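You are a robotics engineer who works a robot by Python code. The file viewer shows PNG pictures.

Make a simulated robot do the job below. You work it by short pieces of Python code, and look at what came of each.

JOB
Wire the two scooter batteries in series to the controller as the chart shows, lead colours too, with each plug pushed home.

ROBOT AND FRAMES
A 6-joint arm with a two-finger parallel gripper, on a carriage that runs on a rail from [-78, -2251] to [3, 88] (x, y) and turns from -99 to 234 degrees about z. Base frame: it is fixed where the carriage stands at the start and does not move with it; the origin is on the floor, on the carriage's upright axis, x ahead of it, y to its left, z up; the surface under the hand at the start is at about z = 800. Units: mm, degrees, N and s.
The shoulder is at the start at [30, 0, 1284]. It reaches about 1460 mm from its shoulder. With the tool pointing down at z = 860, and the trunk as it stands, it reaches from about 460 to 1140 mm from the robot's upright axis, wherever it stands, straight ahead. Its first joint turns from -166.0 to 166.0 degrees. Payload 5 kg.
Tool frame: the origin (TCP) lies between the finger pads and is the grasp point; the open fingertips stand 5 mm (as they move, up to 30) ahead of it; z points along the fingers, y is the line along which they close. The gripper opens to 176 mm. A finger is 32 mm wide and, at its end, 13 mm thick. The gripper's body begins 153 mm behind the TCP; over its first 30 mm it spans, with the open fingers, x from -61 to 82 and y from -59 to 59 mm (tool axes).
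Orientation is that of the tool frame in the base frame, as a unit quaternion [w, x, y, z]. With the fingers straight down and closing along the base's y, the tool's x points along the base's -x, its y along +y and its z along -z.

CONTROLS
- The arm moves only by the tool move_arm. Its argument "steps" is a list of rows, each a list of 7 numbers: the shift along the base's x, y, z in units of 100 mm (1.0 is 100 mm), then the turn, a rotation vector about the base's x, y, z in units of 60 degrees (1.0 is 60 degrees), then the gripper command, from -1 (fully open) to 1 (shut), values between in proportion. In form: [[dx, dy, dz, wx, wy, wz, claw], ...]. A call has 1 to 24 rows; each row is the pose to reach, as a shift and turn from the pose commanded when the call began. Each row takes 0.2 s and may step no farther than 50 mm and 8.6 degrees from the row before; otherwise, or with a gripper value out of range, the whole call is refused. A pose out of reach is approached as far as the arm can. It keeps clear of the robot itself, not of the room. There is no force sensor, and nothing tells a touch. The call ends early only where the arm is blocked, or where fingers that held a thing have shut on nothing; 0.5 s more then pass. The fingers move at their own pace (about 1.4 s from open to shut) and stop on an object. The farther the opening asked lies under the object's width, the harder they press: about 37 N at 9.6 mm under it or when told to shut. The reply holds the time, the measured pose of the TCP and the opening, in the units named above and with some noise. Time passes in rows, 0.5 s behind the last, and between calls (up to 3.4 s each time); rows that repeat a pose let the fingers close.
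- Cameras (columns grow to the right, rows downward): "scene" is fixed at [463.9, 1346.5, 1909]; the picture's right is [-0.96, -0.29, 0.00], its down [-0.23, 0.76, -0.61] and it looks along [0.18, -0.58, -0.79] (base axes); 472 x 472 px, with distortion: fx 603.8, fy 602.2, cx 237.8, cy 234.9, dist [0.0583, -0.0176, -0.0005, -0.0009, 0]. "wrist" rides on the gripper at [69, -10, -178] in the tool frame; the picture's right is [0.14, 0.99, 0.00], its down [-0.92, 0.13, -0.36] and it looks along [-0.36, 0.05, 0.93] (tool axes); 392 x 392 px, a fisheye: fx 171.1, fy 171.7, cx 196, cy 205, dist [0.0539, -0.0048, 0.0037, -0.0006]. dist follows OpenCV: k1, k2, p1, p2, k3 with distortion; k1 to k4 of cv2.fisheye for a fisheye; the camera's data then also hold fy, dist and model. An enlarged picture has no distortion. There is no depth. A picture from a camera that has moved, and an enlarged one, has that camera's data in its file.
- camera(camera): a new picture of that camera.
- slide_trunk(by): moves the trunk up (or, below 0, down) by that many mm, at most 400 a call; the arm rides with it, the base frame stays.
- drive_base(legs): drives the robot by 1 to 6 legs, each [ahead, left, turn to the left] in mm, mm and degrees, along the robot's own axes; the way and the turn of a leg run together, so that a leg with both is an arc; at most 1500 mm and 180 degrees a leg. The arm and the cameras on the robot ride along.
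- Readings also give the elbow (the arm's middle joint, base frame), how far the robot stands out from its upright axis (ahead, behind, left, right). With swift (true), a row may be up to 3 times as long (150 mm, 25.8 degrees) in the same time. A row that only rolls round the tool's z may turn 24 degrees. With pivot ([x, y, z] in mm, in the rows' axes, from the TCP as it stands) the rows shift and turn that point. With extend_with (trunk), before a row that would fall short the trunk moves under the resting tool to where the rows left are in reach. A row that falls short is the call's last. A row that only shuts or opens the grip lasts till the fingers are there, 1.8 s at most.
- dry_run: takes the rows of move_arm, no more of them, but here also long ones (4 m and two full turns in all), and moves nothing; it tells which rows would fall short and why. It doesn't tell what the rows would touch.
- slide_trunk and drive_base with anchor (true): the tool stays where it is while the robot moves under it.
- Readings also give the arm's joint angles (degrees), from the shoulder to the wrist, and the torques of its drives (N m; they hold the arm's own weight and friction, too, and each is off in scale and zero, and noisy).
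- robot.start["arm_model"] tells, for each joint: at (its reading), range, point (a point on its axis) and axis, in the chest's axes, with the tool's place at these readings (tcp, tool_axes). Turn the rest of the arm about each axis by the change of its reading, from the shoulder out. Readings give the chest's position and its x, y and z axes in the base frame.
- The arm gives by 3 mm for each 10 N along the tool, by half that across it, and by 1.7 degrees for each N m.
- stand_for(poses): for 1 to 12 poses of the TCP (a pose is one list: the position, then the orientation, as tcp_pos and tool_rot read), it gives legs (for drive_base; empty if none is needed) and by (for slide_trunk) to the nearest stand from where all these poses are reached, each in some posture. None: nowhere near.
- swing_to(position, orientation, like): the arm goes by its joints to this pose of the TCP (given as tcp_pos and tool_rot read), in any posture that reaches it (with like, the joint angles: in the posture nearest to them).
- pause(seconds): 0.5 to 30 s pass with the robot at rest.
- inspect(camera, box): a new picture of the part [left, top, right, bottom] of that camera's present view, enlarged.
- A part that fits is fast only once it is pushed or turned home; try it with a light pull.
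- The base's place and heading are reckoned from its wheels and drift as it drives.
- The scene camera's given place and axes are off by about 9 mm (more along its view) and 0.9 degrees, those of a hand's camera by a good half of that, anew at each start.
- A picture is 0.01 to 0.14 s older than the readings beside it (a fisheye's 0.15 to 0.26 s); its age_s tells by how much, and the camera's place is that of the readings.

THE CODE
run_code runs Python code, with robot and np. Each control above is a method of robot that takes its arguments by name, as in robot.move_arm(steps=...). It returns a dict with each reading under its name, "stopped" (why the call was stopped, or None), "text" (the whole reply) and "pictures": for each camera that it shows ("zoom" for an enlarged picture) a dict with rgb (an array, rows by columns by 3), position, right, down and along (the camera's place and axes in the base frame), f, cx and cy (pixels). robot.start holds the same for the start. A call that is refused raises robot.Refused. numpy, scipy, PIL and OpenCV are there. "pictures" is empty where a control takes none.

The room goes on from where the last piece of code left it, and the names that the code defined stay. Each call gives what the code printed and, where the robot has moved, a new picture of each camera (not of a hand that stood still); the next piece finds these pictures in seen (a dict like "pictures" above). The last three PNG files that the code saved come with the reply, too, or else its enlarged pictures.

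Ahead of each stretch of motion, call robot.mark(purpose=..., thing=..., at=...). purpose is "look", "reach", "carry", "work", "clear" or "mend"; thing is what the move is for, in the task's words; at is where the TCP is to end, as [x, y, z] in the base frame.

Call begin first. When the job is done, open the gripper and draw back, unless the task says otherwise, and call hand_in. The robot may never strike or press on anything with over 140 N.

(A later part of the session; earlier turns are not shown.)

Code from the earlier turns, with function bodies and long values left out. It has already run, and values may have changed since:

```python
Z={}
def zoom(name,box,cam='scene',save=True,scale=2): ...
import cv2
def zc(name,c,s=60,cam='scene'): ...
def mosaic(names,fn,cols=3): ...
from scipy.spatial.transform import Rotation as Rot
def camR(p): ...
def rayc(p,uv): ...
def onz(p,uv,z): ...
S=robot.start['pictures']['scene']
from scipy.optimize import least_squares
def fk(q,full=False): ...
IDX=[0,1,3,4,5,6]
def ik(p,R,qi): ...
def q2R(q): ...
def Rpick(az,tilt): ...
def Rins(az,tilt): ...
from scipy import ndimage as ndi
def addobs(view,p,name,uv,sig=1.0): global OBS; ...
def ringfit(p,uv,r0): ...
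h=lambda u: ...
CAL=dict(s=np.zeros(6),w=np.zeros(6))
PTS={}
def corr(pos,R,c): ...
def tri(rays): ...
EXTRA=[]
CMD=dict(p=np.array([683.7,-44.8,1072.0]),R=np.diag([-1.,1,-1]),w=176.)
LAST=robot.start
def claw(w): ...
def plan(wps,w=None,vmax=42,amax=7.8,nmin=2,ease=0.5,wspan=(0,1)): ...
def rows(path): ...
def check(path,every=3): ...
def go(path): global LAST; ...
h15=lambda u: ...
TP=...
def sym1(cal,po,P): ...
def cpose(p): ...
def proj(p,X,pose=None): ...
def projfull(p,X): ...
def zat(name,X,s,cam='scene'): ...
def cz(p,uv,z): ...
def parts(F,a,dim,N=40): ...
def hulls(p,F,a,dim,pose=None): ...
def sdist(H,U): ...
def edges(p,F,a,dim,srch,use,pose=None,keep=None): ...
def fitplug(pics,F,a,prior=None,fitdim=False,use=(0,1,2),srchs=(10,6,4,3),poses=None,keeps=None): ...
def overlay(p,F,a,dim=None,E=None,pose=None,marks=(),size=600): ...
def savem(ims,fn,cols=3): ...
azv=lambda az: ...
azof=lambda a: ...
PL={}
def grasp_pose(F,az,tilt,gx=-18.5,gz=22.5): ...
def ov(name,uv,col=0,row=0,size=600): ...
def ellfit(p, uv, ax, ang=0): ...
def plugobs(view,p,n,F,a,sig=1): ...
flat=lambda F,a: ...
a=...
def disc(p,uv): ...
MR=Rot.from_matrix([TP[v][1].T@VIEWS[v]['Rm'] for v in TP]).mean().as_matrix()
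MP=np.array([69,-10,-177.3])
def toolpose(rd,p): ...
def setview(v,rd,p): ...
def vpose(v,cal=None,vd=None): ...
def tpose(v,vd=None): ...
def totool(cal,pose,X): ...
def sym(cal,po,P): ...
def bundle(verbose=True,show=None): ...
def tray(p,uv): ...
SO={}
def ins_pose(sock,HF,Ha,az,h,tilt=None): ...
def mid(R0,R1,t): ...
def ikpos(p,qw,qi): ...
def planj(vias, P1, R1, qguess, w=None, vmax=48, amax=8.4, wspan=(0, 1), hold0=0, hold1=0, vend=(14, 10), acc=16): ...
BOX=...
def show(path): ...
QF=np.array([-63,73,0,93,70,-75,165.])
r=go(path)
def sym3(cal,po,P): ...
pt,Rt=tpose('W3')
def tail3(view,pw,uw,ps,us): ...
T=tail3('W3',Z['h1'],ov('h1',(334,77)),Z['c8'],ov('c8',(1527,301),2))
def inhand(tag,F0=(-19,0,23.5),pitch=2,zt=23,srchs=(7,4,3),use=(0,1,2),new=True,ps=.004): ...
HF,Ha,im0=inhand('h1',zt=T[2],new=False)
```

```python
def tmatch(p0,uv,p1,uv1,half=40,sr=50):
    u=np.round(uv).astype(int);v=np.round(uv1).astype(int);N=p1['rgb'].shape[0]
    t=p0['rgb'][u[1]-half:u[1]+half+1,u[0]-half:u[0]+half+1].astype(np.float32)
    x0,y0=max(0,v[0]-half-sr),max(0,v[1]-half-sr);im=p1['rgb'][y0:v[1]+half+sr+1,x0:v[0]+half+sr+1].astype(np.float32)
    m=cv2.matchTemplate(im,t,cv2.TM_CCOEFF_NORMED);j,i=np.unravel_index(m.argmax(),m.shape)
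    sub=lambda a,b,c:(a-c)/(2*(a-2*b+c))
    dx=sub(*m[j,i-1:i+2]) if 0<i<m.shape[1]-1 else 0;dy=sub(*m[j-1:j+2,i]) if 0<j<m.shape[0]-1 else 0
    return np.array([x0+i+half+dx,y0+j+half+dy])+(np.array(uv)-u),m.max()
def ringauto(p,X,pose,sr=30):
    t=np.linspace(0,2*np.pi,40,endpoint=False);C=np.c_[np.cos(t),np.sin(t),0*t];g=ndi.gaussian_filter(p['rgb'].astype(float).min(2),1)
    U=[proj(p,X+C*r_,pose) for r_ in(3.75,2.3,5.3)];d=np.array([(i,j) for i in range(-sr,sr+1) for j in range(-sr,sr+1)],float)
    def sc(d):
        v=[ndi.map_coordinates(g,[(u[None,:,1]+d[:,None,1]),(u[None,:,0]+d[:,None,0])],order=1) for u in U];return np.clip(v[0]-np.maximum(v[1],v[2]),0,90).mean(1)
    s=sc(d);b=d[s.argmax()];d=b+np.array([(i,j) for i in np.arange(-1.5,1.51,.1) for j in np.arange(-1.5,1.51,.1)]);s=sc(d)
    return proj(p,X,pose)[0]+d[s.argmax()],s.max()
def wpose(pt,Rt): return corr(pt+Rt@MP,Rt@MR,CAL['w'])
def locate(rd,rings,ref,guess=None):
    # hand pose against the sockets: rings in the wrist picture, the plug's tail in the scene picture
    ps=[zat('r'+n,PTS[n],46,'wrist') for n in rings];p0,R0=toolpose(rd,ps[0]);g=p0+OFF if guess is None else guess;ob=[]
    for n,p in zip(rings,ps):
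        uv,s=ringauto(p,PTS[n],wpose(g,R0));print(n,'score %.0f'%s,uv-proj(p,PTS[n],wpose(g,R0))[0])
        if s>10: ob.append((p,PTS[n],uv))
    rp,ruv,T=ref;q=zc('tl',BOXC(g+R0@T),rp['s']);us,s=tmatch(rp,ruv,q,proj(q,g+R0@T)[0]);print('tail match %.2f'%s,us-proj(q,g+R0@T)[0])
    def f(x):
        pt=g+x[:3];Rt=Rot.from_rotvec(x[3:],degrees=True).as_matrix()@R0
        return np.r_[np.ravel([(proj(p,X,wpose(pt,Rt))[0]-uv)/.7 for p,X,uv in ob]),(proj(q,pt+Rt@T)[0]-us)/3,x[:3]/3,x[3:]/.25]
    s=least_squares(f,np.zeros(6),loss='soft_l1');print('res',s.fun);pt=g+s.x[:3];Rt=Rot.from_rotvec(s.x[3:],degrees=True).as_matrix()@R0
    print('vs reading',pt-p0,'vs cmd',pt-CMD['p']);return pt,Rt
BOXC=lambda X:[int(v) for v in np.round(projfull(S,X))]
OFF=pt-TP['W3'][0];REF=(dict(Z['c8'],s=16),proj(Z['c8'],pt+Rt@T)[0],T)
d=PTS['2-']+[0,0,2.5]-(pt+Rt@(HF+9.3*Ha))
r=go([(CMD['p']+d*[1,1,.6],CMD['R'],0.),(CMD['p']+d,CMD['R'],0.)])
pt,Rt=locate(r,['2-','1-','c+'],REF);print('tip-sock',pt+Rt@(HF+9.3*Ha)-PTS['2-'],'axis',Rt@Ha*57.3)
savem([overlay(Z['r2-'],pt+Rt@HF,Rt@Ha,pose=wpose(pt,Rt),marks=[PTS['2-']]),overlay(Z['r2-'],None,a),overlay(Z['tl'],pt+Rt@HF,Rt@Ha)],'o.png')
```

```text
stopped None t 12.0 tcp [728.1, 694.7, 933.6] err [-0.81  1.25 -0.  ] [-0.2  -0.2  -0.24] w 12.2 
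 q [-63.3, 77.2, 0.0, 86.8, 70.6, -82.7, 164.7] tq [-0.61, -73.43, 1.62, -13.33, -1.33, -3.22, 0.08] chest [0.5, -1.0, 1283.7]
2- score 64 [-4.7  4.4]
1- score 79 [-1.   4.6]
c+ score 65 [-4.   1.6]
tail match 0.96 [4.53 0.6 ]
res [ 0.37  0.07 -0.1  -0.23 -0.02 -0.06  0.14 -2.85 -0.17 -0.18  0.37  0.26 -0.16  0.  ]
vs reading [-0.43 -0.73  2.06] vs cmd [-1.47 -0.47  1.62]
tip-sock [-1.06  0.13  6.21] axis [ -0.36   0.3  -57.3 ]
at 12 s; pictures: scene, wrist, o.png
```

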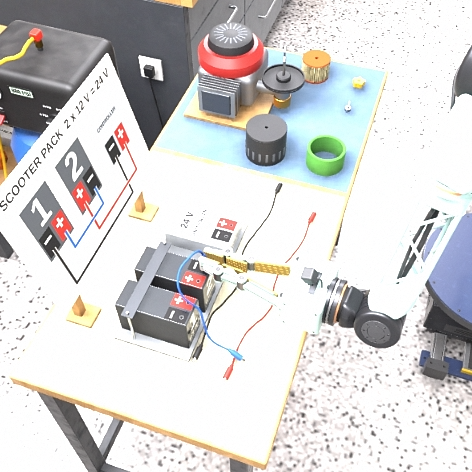

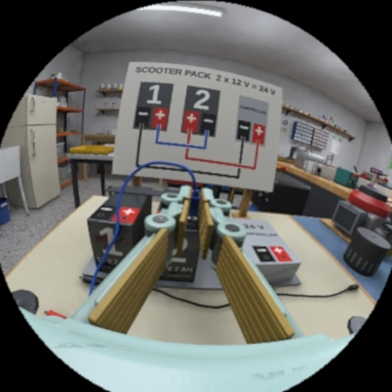

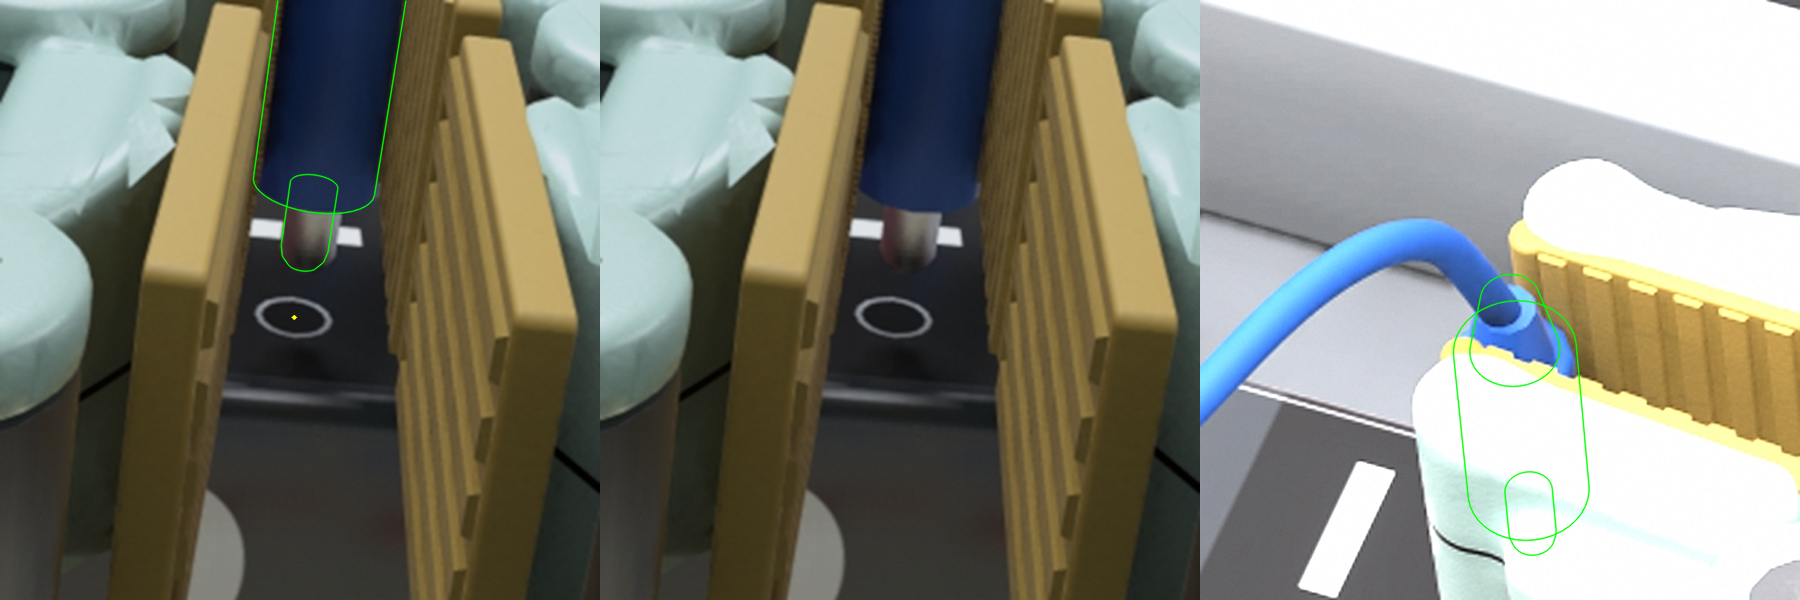

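```python
for i in range(2):
    pt,Rt=locate(r,['2-','1-','c+'],REF);print('tip-sock',pt+Rt@(HF+9.3*Ha)-PTS['2-'],'axis',Rt@Ha*57.3)
print(Z['c8']['cx'],Z['c8']['cy'],Z['c8']['f'],Z['tl']['cx'],Z['tl']['cy'],Z['tl']['f'])
for s_ in (16,17,24,40,60):
    p=zat('t',PTS['2+'],s_);uv,s=ringauto(p,PTS['2+'],None,20);print(s_,(uv-proj(p,PTS['2+'])[0])/p['f']*1220,s)
```

```text
2- score 60 [-4.7  4.4]
1- score 81 [-0.9  4.6]
c+ score 63 [-4.   1.6]
tail match 0.96 [4.54 0.6 ]
res [ 0.38  0.08 -0.11 -0.23 -0.02 -0.06  0.17 -2.85 -0.17 -0.18  0.37  0.26 -0.14  0.02]
vs reading [-0.44 -0.73  2.07] vs cmd [-1.48 -0.47  1.63]
tip-sock [-1.08  0.13  6.22] axis [ -0.37   0.3  -57.3 ]
2- score 61 [-4.7  4.4]
1- score 77 [-1.   4.6]
c+ score 60 [-4.   1.6]
tail match 0.96 [4.54 0.6 ]
res [ 0.37  0.07 -0.1  -0.23 -0.02 -0.06  0.14 -2.85 -0.17 -0.18  0.37  0.26 -0.16  0.  ]
vs reading [-0.43 -0.73  2.06] vs cmd [-1.47 -0.47  1.62]
tip-sock [-1.06  0.13  6.21] axis [ -0.36   0.3  -57.3 ]
824.0 -22.4 9646.7 792.1 -69.6 9646.7
16 [-0.09  0.04] 90.0
17 [-0.09  0.04] 90.0
24 [-0.09  0.04] 90.0
40 [-0.15 -0.03] 90.0
60 [-0.08 -0.03] 90.0
at 12 s; pictures: 104_zoom.png, 105_zoom.png, 106_zoom.png
```

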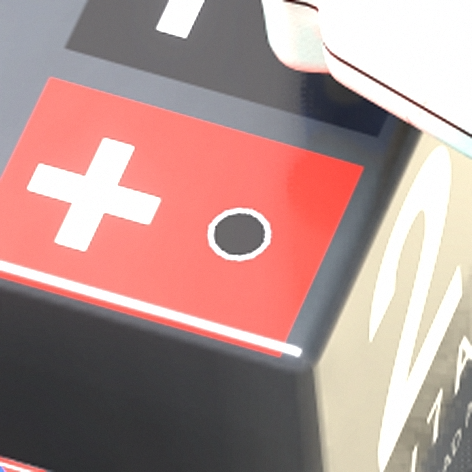

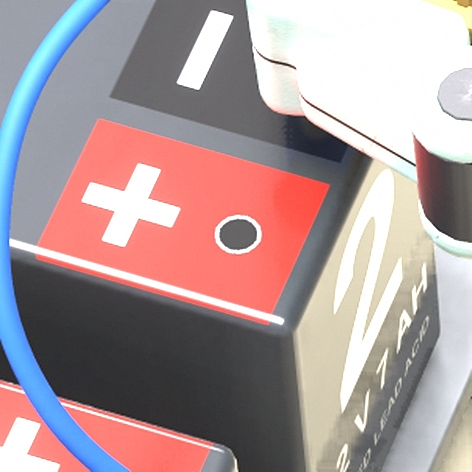

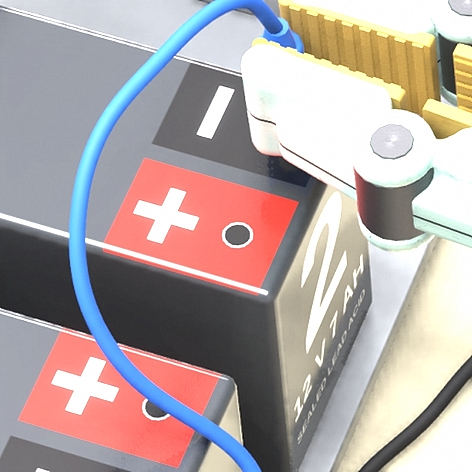

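```python
def force(rd,rd0):
    q=np.array(rd['joint angles']);J=[]
    for i in IDX:
        dq=np.zeros(7);dq[i]=.1;a_=fk(q+dq);b_=fk(q);J.append(((a_[0]+a_[1]@HF)-(b_[0]+b_[1]@HF))/np.radians(.1)/1000)
    J=np.array(J);dt=(np.array(rd['joint torques'])-rd0['joint torques'])[IDX];w=1/np.array([2,2,1,.3,.3,.1])
    return -np.linalg.lstsq(J*w[:,None],dt*w,rcond=None)[0]
def rel(ds,w=0.): return [(CMD['p']+np.array(d,float),CMD['R'],w) for d in ds]
def status(n,rings):
    global pt,Rt
    pt,Rt=locate(LAST,rings,REF);print('tip-sock',pt+Rt@(HF+9.3*Ha)-PTS[n],'axis',Rt@Ha*57.3,'force',force(LAST,rfree))
    zc('v',(190,222),40,'wrist')
    savem([overlay(Z['v'],pt+Rt@HF,Rt@Ha,pose=wpose(pt,Rt),marks=[PTS[n]]),overlay(Z['v'],None,a),overlay(Z['tl'],pt+Rt@HF,Rt@Ha,marks=[PTS[n]+[0,0,32]])],'o.png')
rfree=r
robot.mark(purpose='work',thing='blue plug into battery 2 minus',at=[float(x) for x in CMD['p']+[.5,-.3,-18]])
r=go(rel([(.5,-.3,-z) for z in (3,6,9,12,15,17,18)]))
status('2-',['1-','c+'])
```

```text
stopped None t 13.7 tcp [727.9, 694.4, 919.0] err [-1.51  1.25  3.4 ] [-0.14 -0.53 -0.16] w 12.2 
 q [-63.3, 78.7, 0.0, 85.6, 70.4, -83.2, 165.1] tq [1.71, -64.51, 2.54, -9.42, -0.27, -0.31, 0.15] chest [0.1, -1.3, 1283.7]
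1- score 77 [0.2 1.2]
c+ score 65 [3.7 0.9]
tail match 0.92 [-2.86  0.37]
res [ 0.04 -0.02 -0.14 -0.03 -0.35  0.04  0.16  0.04 -0.05  0.38 -0.27  0.33]
vs reading [ 0.57 -0.07  0.8 ] vs cmd [-1.39  0.23  3.91]
tip-sock [-0.25  0.59 -9.31] axis [  0.07   0.35 -57.3 ] force [-1.03  1.21  8.96]
at 14 s; pictures: scene, wrist, o.png
```

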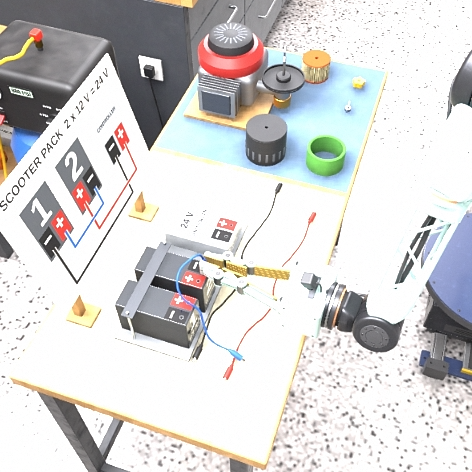

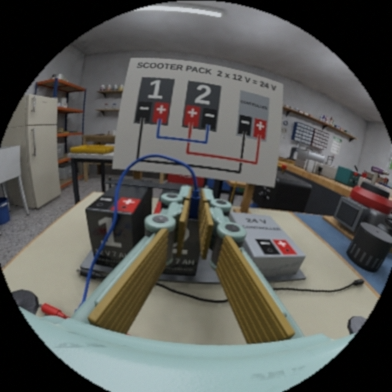

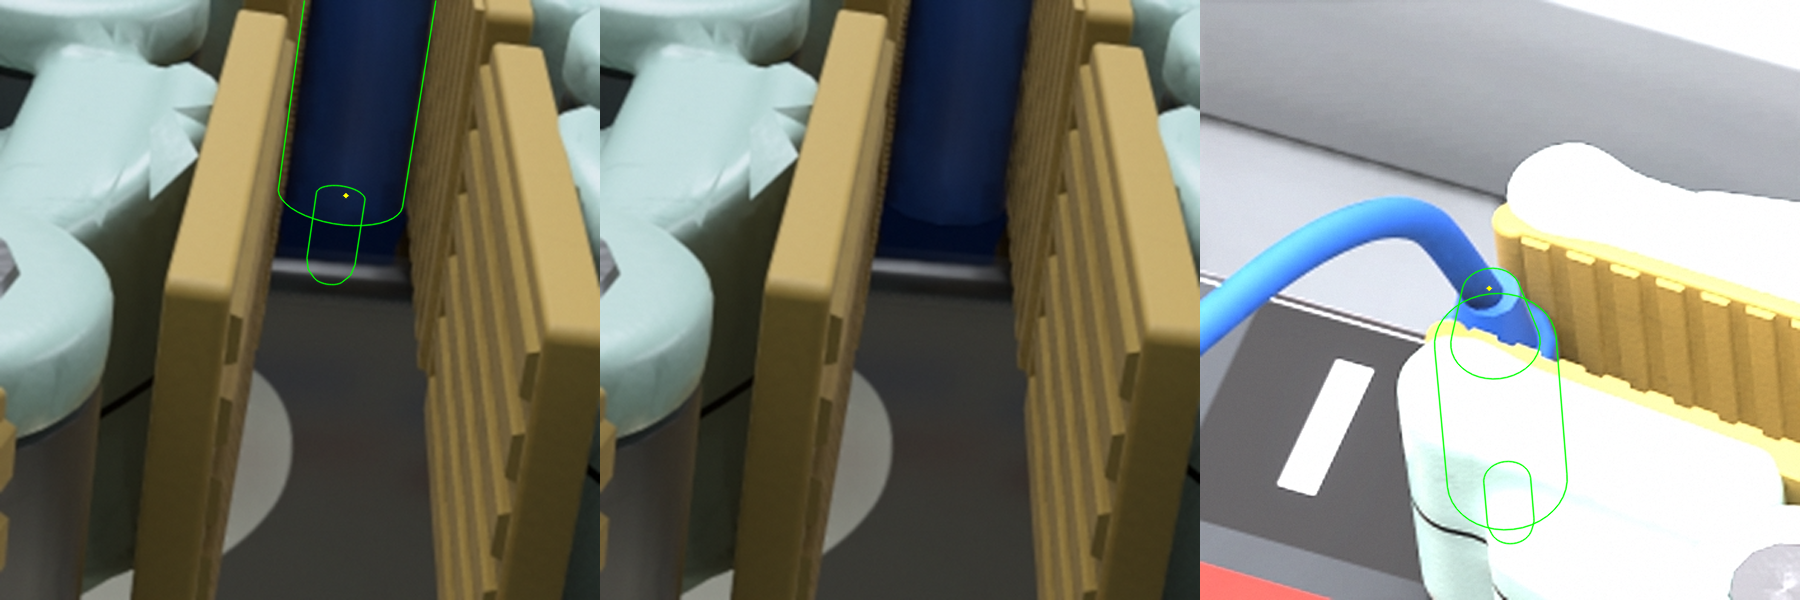

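```python
r=go(rel([(0,0,-1.5),(0,0,-3)]))
status('2-',['1-','c+']);import shutil;shutil.copy('o.png','o1.png')
r=go(rel([(0,0,3),(0,0,5.5),(0,0,7.3)]))
status('2-',['1-','c+'])
```

```text
stopped None t 14.3 tcp [727.8, 694.5, 918.9] err [-1.61  1.35  6.3 ] [-0.16 -0.94 -0.16] w 12.2 
 q [-63.3, 78.9, 0.0, 85.3, 70.5, -83.4, 165.0] tq [1.19, -58.01, 2.5, -9.6, -0.25, 2.12, -0.01] chest [-1.5, -0.7, 1284.5]
1- score 74 [-1.7 -0.1]
c+ score 66 [ 1.  -0.3]
tail match 0.93 [-0.29 -2.19]
res [-0.02  0.02 -0.09  0.02 -0.12  0.26  0.07 -0.11 -0.07  0.31 -0.08  0.26]
vs reading [ 0.28 -0.49  0.76] vs cmd [-1.53  0.18  6.55]
tip-sock [-0.3   0.52 -9.58] axis [  0.28   0.37 -57.3 ] force [-2.97 -0.38 15.63]
stopped None t 15.1 tcp [728.1, 694.5, 919.3] err [-1.31  1.35 -0.6 ] [-0.19 -0.04 -0.08] w 12.2 
 q [-63.3, 78.3, 0.0, 85.8, 70.6, -82.6, 164.8] tq [1.13, -75.88, 2.54, -14.97, -1.86, -4.27, 0.08] chest [-0.5, -0.6, 1283.6]
1- score 73 [-4.4 -4. ]
c+ score 64 [ 1.1 -1.9]
tail match 0.93 [ 1.47 -0.92]
res [ 0.04  0.01 -0.15 -0.04 -0.35  0.12  0.08 -0.25 -0.31  0.26 -0.26  0.44]
vs reading [ 0.33 -0.91  0.02] vs cmd [-1.11  0.06 -0.44]
tip-sock [-0.28  0.44 -9.61] axis [ -0.52   0.32 -57.3 ] force [-2.83 -0.33 -2.85]
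at 15 s; pictures: scene, wrist, o1.png, o.png
```

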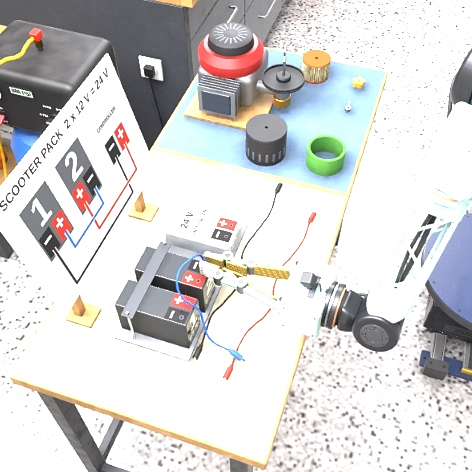

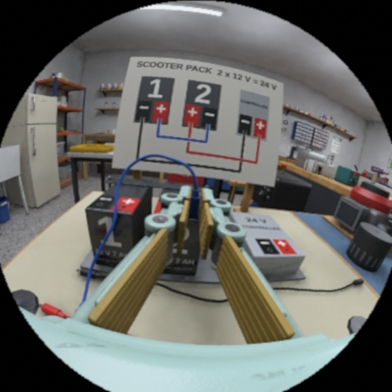

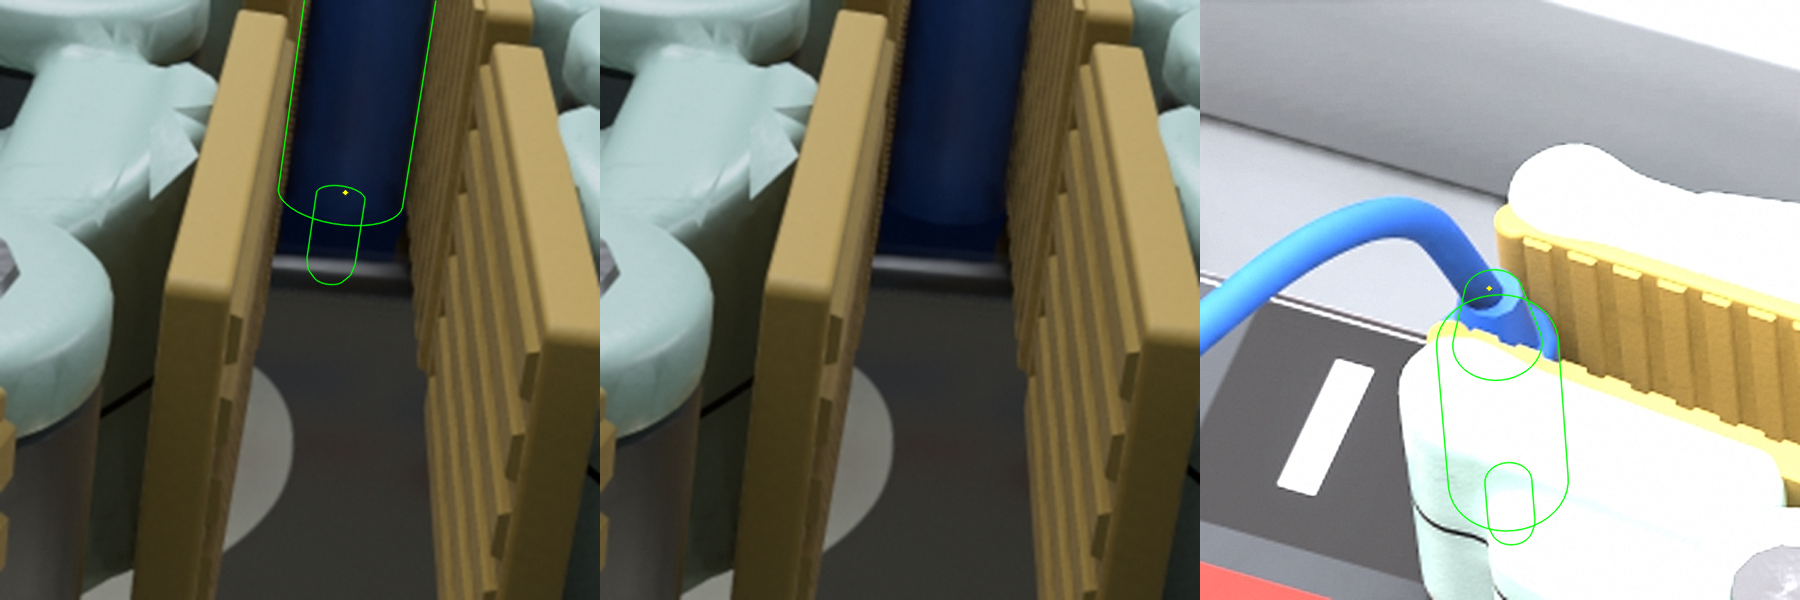

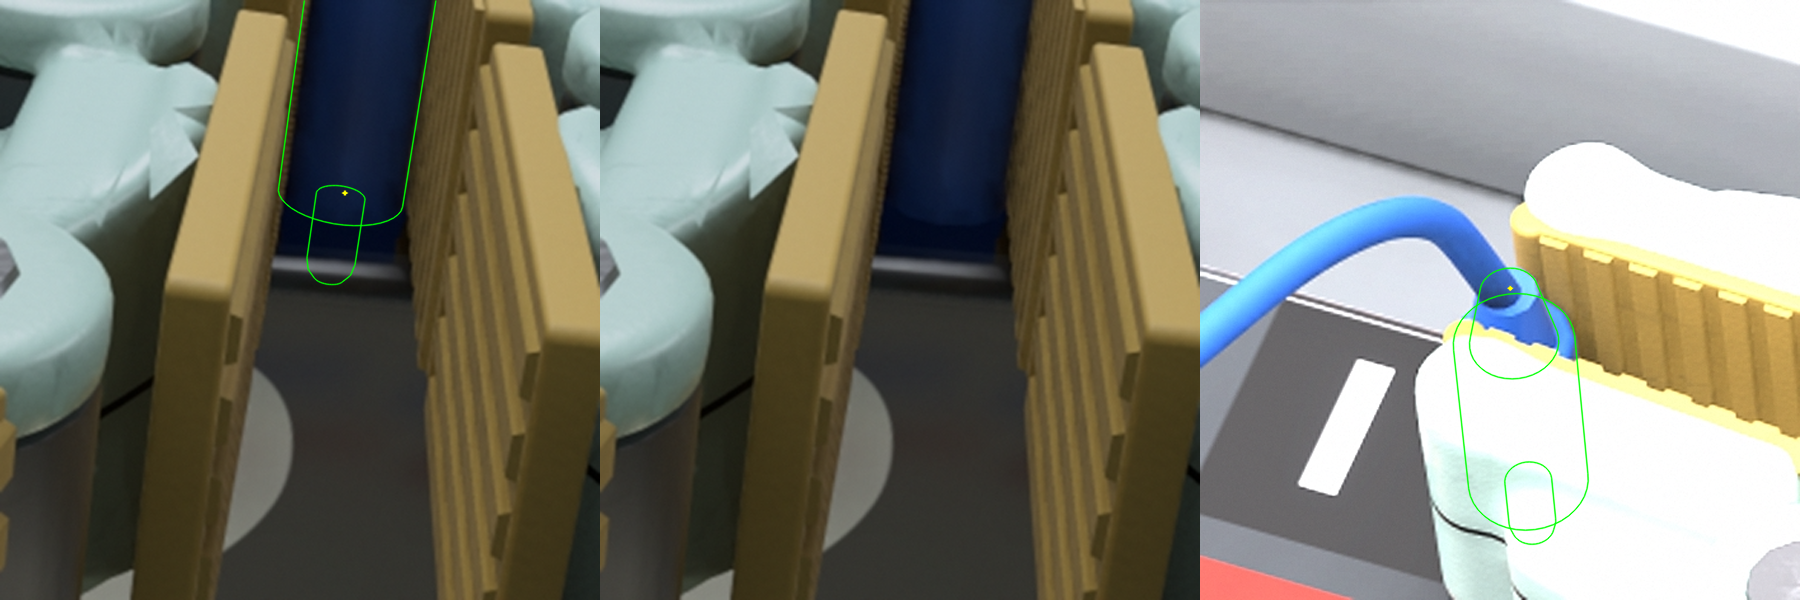

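```python
zoom('n1',[205,335,255,385]);zoom('n2',[150,240,290,380])
zat('n3',(650,800,808),50,'wrist');savem([overlay(Z['n3'],None,a)],'o.png')
```

```text
at 15 s; pictures: n1.png, n2.png, o.png
```

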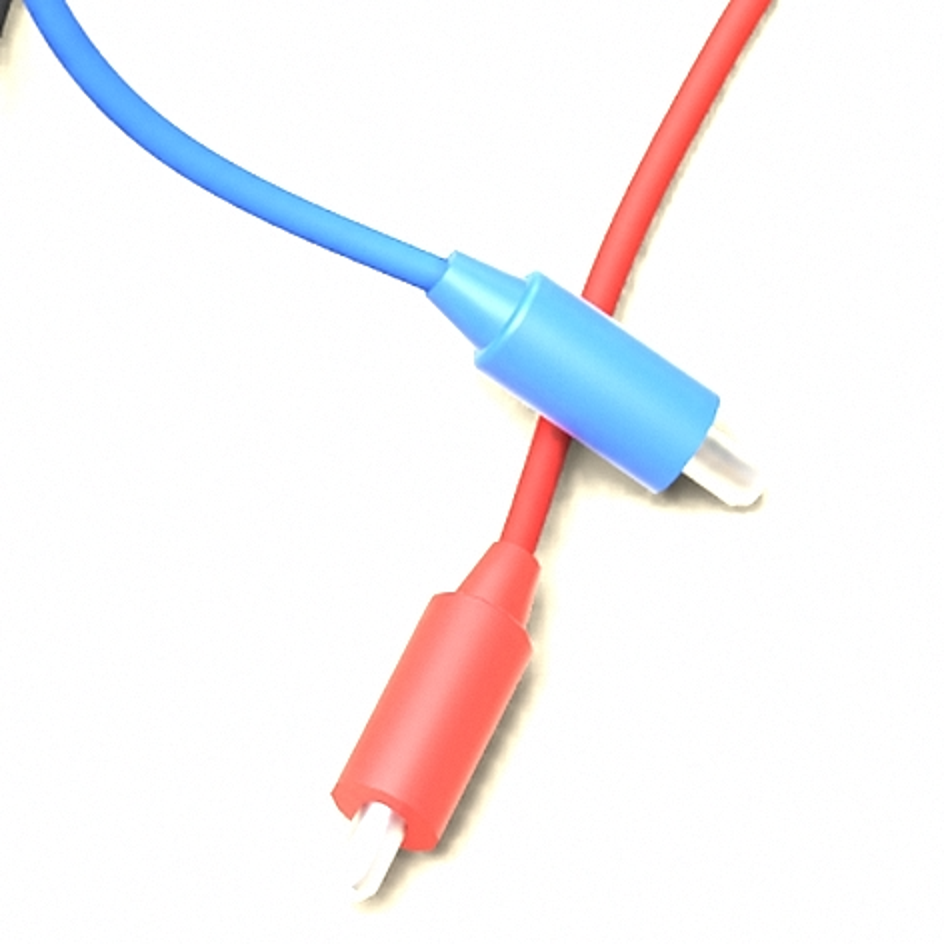

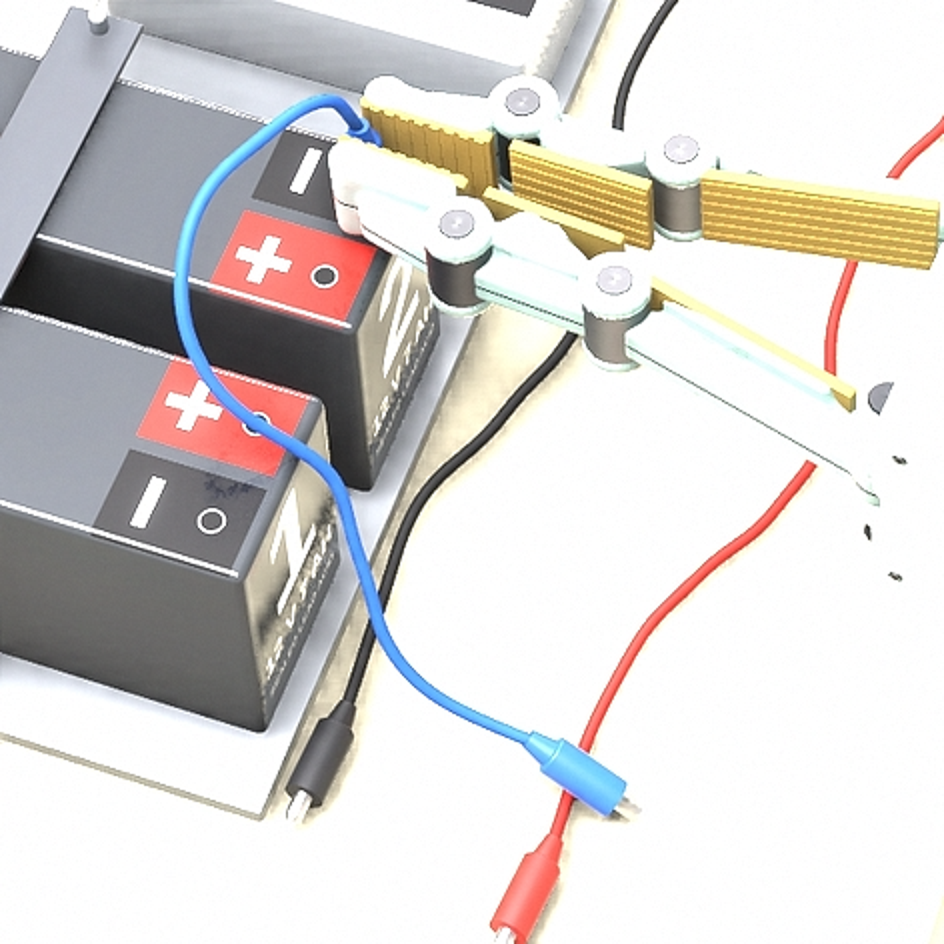

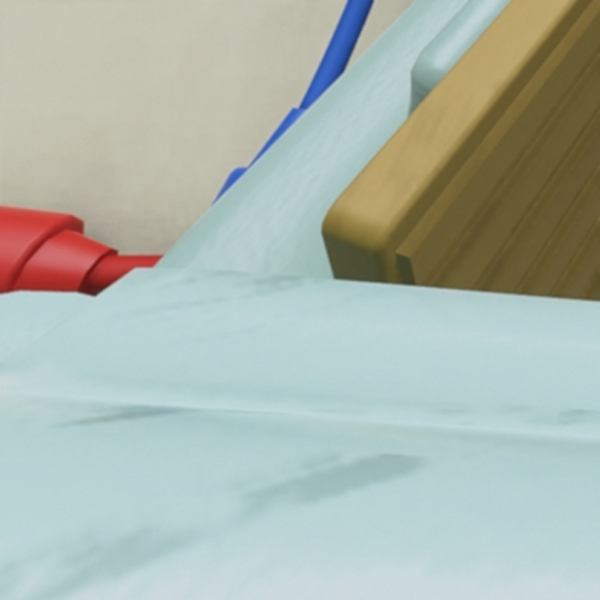

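```python
for n in ('c-','c+'):
  for az in (-25,-20,-15,-10,-5,0):
    P1,R1=ins_pose(PTS[n],HF,Ha,az,-13,tilt=5);print(n,az,ik(P1,R1,QF)[0],(P1+BOX@R1.T)[:8,2].min().round())
ims=[]
for n in ('kB','rB'):
    F,a_=PL[n];F=PTS[n+'t']+32*azv(azof(a_));zat('t',F-12*a_,30);ims.append(overlay(Z['t'],F,azv(azof(a_))));PL[n]=(F,azv(azof(a_)));print(n,F,azof(a_))
print(PTS['bBt'],PTS['cover'],PTS['wcorn'])
savem(ims,'o.png')
```

```text
c- -25 [-60.97  81.25   0.    83.34  87.44 -84.11 164.55] 820.0
c- -20 [-60.71  80.35   0.    88.06  81.9  -83.24 168.49] 820.0
c- -15 [-60.24  79.64   0.    92.47  76.04 -83.04 172.31] 820.0
c- -10 [-59.51  79.12   0.    96.55  69.92 -83.5  175.92] 820.0
c- -5 [-58.52  78.77   0.   100.32  63.59 -84.6  179.18] 820.0
c- 0 [-57.24  78.57   0.   103.75  57.09 -86.26 181.96] 820.0
c+ -25 [-59.85  80.37   0.    87.97  85.96 -84.06 168.33] 820.0
c+ -20 [-59.53  79.65   0.    92.44  80.31 -83.61 172.17] 820.0
c+ -15 [-58.99  79.12   0.    96.61  74.39 -83.84 175.87] 820.0
c+ -10 [-58.18  78.76   0.   100.49  68.24 -84.72 179.3 ] 820.0
c+ -5 [-57.09  78.57   0.   104.06  61.91 -86.24 182.33] 820.0
c+ 0 [-55.69  78.52   0.   107.32  55.41 -88.3  184.82] 820.0
kB [681.52 336.61 804.86] -94.38124519181734
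rB [579.27 404.16 804.91] -101.23861643136378
[543.58 512.9  804.91] [748.87 231.59 884.25] [519.99 327.84 800.47]
at 15 s; pictures: o.png
```

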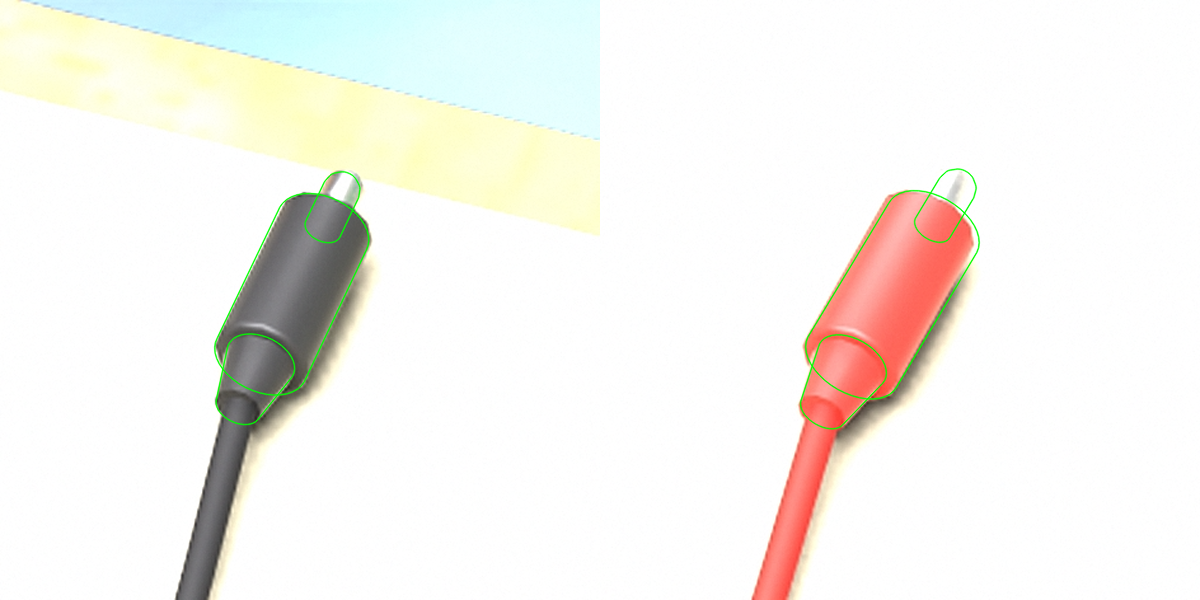

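```python
def release(thing,w=22,back=40,dz=-.6,up=6):
    z=CMD['R'][:,2];e=-z*back+[0,0,up]
    robot.mark(purpose='clear',thing=thing,at=[float(x) for x in CMD['p']+e])
    return go(rel([(0,0,dz)],0.)[:0]+rel([(0,0,0),-z*4,-z*13+[0,0,1],-z*(13+back)/2+[0,0,up/2],e],w))
r=release('blue lead plug')
zat('t',PTS['2-']+[0,0,16],30);zat('t2',PTS['2-']+[0,0,14],40,'wrist')
dn=np.array([0,0,-1.])
savem([overlay(Z['t'],PTS['2-'],dn),overlay(Z['t'],None,dn),overlay(Z['t2'],None,dn)],'o.png')
F,a_=PL['kB'];G,RGp=grasp_pose(F,azof(a_),3,gx=-19,gz=26.1);print(G)
QB=np.array([-35,58,0,103,-5,25,140.])
path=planj([(662,620,945),(668,450,935),G+[0,4,45],G+[0,0,16]],G,RGp,QB,w=28,hold1=2,vend=(20,3),acc=14);show(path);print(robot.dry_run(steps=rows(path))['text'])
```

```text
stopped None t 17.0 tcp [690.0, 699.1, 927.4] err [0.35 1.77 0.1 ] [-0.17  0.28 -0.08] w 22.0 
 q [-65.8, 77.1, 0.0, 88.5, 73.0, -83.5, 166.0] tq [-2.46, -71.25, 1.58, -13.21, -0.93, -3.52, 0.02] chest [-0.3, -0.6, 1283.7]
[683.07 356.89 829.93]
from [-65.89  77.21   0.    88.46  72.89 -83.65 166.31] to [-30.12  53.63   0.   105.97  -6.55  22.23 130.6 ] 4.632603726425388e-13
[683. 684. 932.] z [ 0.99 -0.07 -0.09] x [0.1  0.06 0.99] w22 body low 881 tips low 912
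[673. 665. 938.] z [ 0.98 -0.01 -0.18] x [0.18 0.14 0.97] w23 body low 898 tips low 913
[666. 645. 943.] z [ 0.96  0.03 -0.28] x [0.27 0.22 0.94] w23 body low 916 tips low 914
[662. 625. 945.] z [ 0.92  0.08 -0.39] x [0.35 0.3  0.89] w23 body low 935 tips low 913
[662. 604. 945.] z [ 0.86  0.11 -0.49] x [0.42 0.37 0.83] w24 body low 953 tips low 910
[662. 581. 944.] z [ 0.8   0.14 -0.59] x [0.48 0.44 0.76] w24 body low 971 tips low 908
[663. 558. 944.] z [ 0.72  0.17 -0.68] x [0.53 0.51 0.68] w24 body low 989 tips low 906
[664. 534. 942.] z [ 0.63  0.19 -0.76] x [0.55 0.58 0.6 ] w25 body low 1006 tips low 904
[665. 511. 941.] z [ 0.53  0.2  -0.82] x [0.55 0.66 0.52] w25 body low 1021 tips low 903
[666. 487. 939.] z [ 0.44  0.2  -0.87] x [0.53 0.73 0.43] w25 body low 1034 tips low 901
[667. 464. 937.] z [ 0.35  0.19 -0.92] x [0.48 0.8  0.35] w25 body low 1044 tips low 900
[669. 443. 934.] z [ 0.26  0.17 -0.95] x [0.41 0.87 0.27] w26 body low 1053 tips low 898
[672. 418. 926.] z [ 0.18  0.13 -0.97] x [0.34 0.92 0.19] w26 body low 1056 tips low 892
[677. 393. 912.] z [ 0.11  0.07 -0.99] x [0.25 0.96 0.1 ] w26 body low 1052 tips low 880
[681. 372. 893.] z [ 0.04  0.01 -1.  ] x [0.16 0.99 0.01] w27 body low 1043 tips low 864
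[683. 360. 871.] z [-0.   -0.05 -1.  ] x [ 0.08  1.   -0.05] w27 body low 1019 tips low 842
[683. 357. 850.] z [-0.   -0.05 -1.  ] x [ 0.08  1.   -0.05] w27 body low 998 tips low 821
[683. 357. 836.] z [-0.   -0.05 -1.  ] x [ 0.08  1.   -0.05] w28 body low 985 tips low 807
[683. 357. 830.] z [-0.   -0.05 -1.  ] x [ 0.08  1.   -0.05] w28 body low 978 tips low 801
every row is in reach
at 17 s; pictures: scene, wrist, o.png
```

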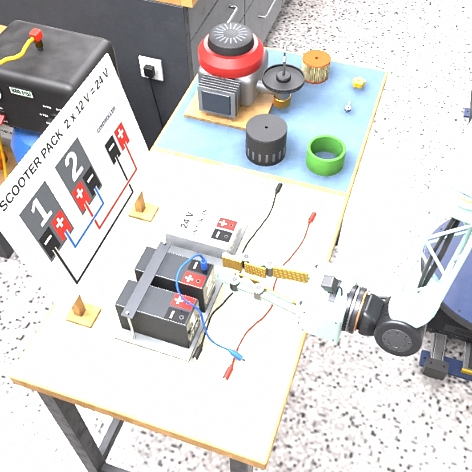

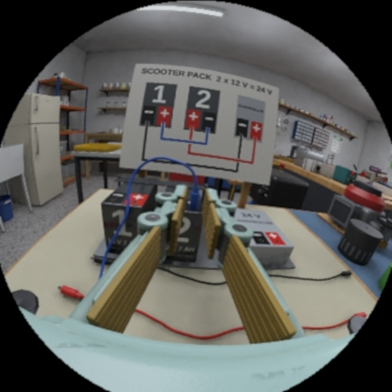

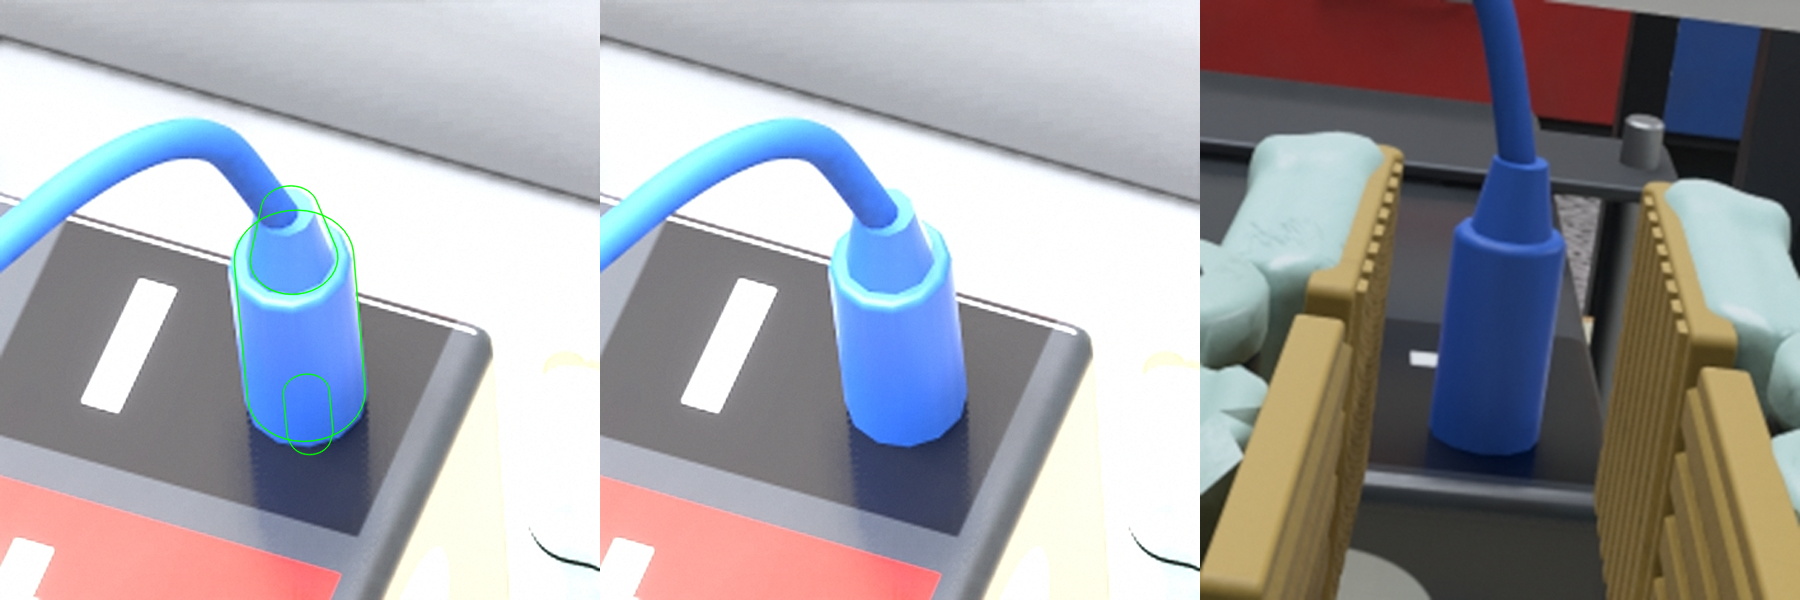

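```python
def soft(path,G,R,hs):
    k=len(path)
    while k>0 and path[k-1][0][2]-G[2]<hs[0]+4 and np.linalg.norm((path[k-1][0]-G)[:2])<3:k-=1
    return path[:k]+[(G+[0,0,h_],R,path[-1][2]) for h_ in hs]
path=soft(path,G,RGp,(9,3,0))+[(G,RGp,0.)]
robot.mark(purpose='reach',thing='black lead plug',at=[float(x) for x in G])
r=go(path)
HF,Ha,im0=inhand('h1',F0=(-19,0,26),pitch=3,zt=24.5,srchs=(12,7,4,3))
zat('t',G+[0,0,-20],30)
savem([im0,overlay(Z['h1'],None,dn),overlay(Z['t'],F,a_)],'o.png')
```

```text
stopped None t 22.5 tcp [681.4, 358.7, 829.9] err [-1.67  1.81 -0.03] [-0.   -0.04 -0.16] w 12.4 
 q [-29.8, 57.3, 0.0, 105.4, -7.3, 19.1, 131.3] tq [-1.18, -64.06, 2.26, -13.31, -0.42, 0.01, -0.02] chest [-0.5, -0.6, 1283.7]
in hand [-21.38   0.36  26.16] [-1.   -0.    0.05] pitch 3.0 tip [-30.67   0.35  26.64] tail [10.58  0.39 24.5 ]
at 23 s; pictures: scene, wrist, o.png
```

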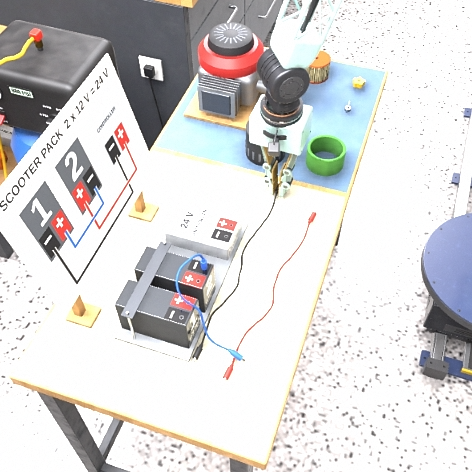

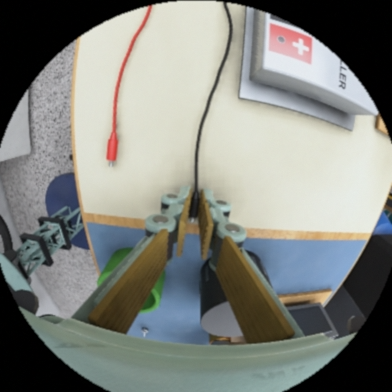

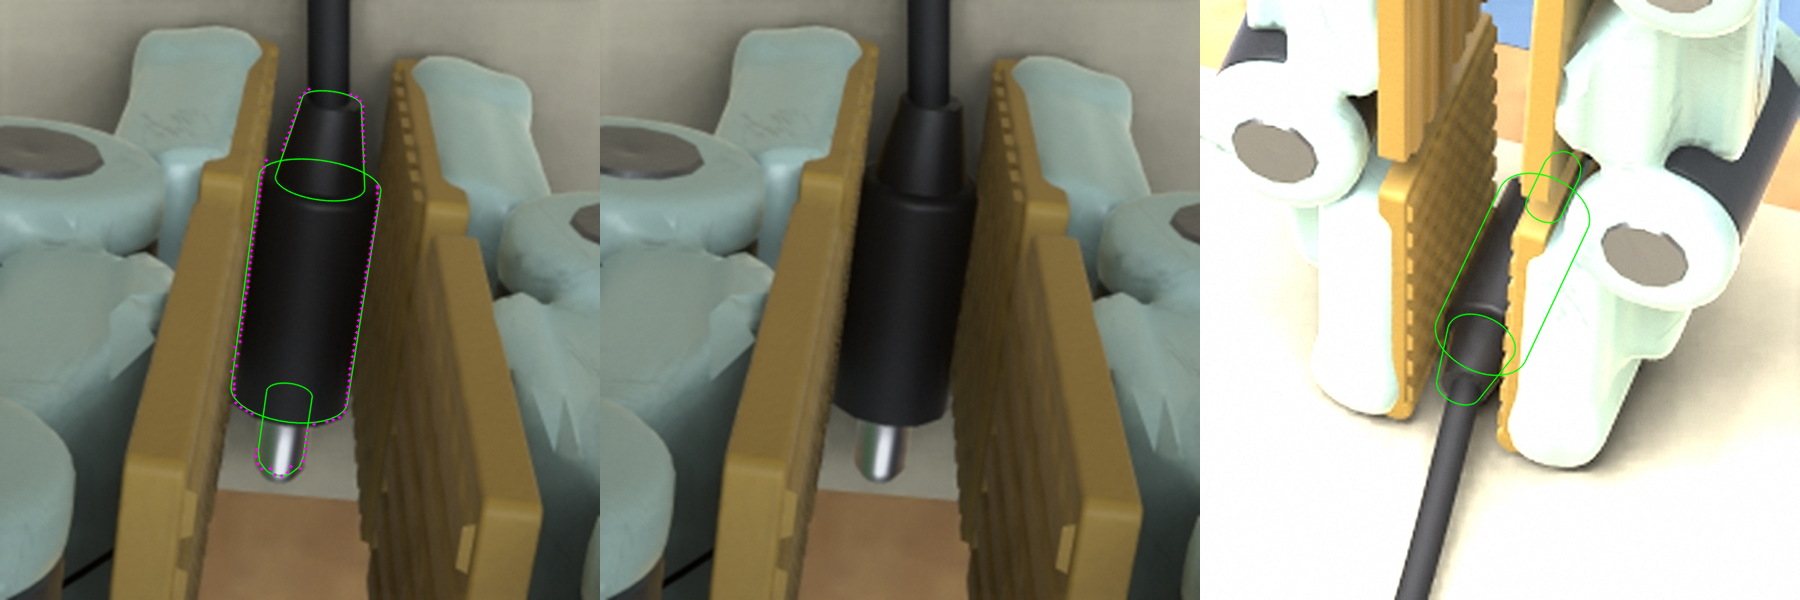

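```python
BIAS=np.array([-1.2,.7,.5])
P1,R1=ins_pose(PTS['c-'],HF,Ha,-22,7,tilt=3);P1=P1-BIAS;p0=CMD['p']
path=planj([p0+[0,6,26],(685,440,905),(705,530,918),P1+[-1,-1,14]],P1,R1,QF,hold0=1,hold1=1,vend=(14,3),acc=14)
path=soft(path,P1,R1,(5,1.5,0));show(path);t=robot.dry_run(steps=rows(path))['text'];print(t)
if t.startswith('every row'):
    robot.mark(purpose='carry',thing='black lead plug to controller minus',at=[float(x) for x in P1])
    r=go(path);rfree=r
    HF,Ha,im0=inhand('h1',F0=HF,pitch=3,zt=24.5,srchs=(4,3))
    zat('c1',PTS['c-'],46,'wrist');pt,Rt=toolpose(r,Z['c1']);zat('c8',pt+Rt@(HF-32*Ha),16);zc('c3',(170,200),150,'wrist')
    savem([im0,overlay(Z['c1'],None,dn,pose=wpose(pt,Rt),marks=[PTS['c-']]),overlay(Z['c8'],None,dn,marks=[pt+Rt@(HF-32*Ha)]),overlay(Z['c3'],None,dn,pose=wpose(pt,Rt),marks=[PTS[n] for n in SO])],'o.png',2)
```

```text
from [-30.25  55.19   0.   105.52  -6.86  21.13 131.07] to [-60.99  78.65   0.    88.09  83.86 -85.48 166.8 ] 6.123052255928425e-13
[683. 359. 844.] z [-0.   -0.05 -1.  ] x [ 0.08  1.   -0.05] w0 body low 992 tips low 815
[683. 367. 863.] z [ 0.02 -0.02 -1.  ] x [ 0.14  0.99 -0.01] w0 body low 1013 tips low 834
[683. 378. 875.] z [ 0.07  0.05 -1.  ] x [0.25 0.97 0.06] w0 body low 1020 tips low 844
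[684. 392. 884.] z [ 0.14  0.1  -0.99] x [0.36 0.92 0.14] w0 body low 1021 tips low 852
[684. 406. 892.] z [ 0.22  0.13 -0.97] x [0.45 0.87 0.22] w0 body low 1020 tips low 858
[684. 421. 899.] z [ 0.3   0.15 -0.94] x [0.53 0.79 0.29] w0 body low 1016 tips low 863
[685. 435. 904.] z [ 0.39  0.15 -0.91] x [0.59 0.71 0.37] w0 body low 1009 tips low 867
[686. 449. 907.] z [ 0.48  0.13 -0.87] x [0.63 0.63 0.45] w0 body low 999 tips low 869
[687. 462. 910.] z [ 0.58  0.1  -0.81] x [0.65 0.55 0.53] w0 body low 987 tips low 872
[690. 477. 913.] z [ 0.67  0.06 -0.74] x [0.64 0.47 0.61] w0 body low 972 tips low 874
[693. 491. 915.] z [ 0.75  0.01 -0.66] x [0.6  0.4  0.69] w0 body low 956 tips low 877
[697. 504. 917.] z [ 0.82 -0.04 -0.57] x [0.55 0.33 0.77] w0 body low 939 tips low 880
[701. 517. 918.] z [ 0.88 -0.09 -0.47] x [0.47 0.27 0.84] w0 body low 922 tips low 883
[705. 530. 918.] z [ 0.92 -0.15 -0.37] x [0.39 0.21 0.9 ] w0 body low 904 tips low 886
[710. 544. 917.] z [ 0.94 -0.21 -0.26] x [0.3  0.14 0.94] w0 body low 888 tips low 889
[718. 558. 913.] z [ 0.95 -0.27 -0.17] x [0.2  0.07 0.98] w0 body low 872 tips low 889
[724. 569. 906.] z [ 0.94 -0.34 -0.09] x [0.09 0.01 1.  ] w0 body low 856 tips low 887
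[727. 573. 893.] z [ 0.93 -0.37 -0.05] x [ 0.05 -0.02  1.  ] w0 body low 840 tips low 876
[727. 573. 890.] z [ 0.93 -0.37 -0.05] x [ 0.05 -0.02  1.  ] w0 body low 837 tips low 872
[727. 573. 888.] z [ 0.93 -0.37 -0.05] x [ 0.05 -0.02  1.  ] w0 body low 835 tips low 871
every row is in reach
stopped None t 27.0 tcp [727.5, 571.9, 888.7] err [ 1.   -0.69  0.3 ] [ 0.11  0.2  -0.19] w 12.4 
 q [-60.9, 79.9, 0.0, 87.0, 83.8, -85.4, 166.9] tq [-1.08, -71.41, 2.01, -13.14, -1.3, -3.57, 0.11] chest [-0.5, -0.5, 1283.7]
in hand [-21.14   0.24  24.86] [-1.   -0.    0.01] pitch 0.7 tip [-30.44   0.21  24.97] tail [10.86  0.32 24.5 ]
at 27 s; pictures: scene, wrist, o.png
```

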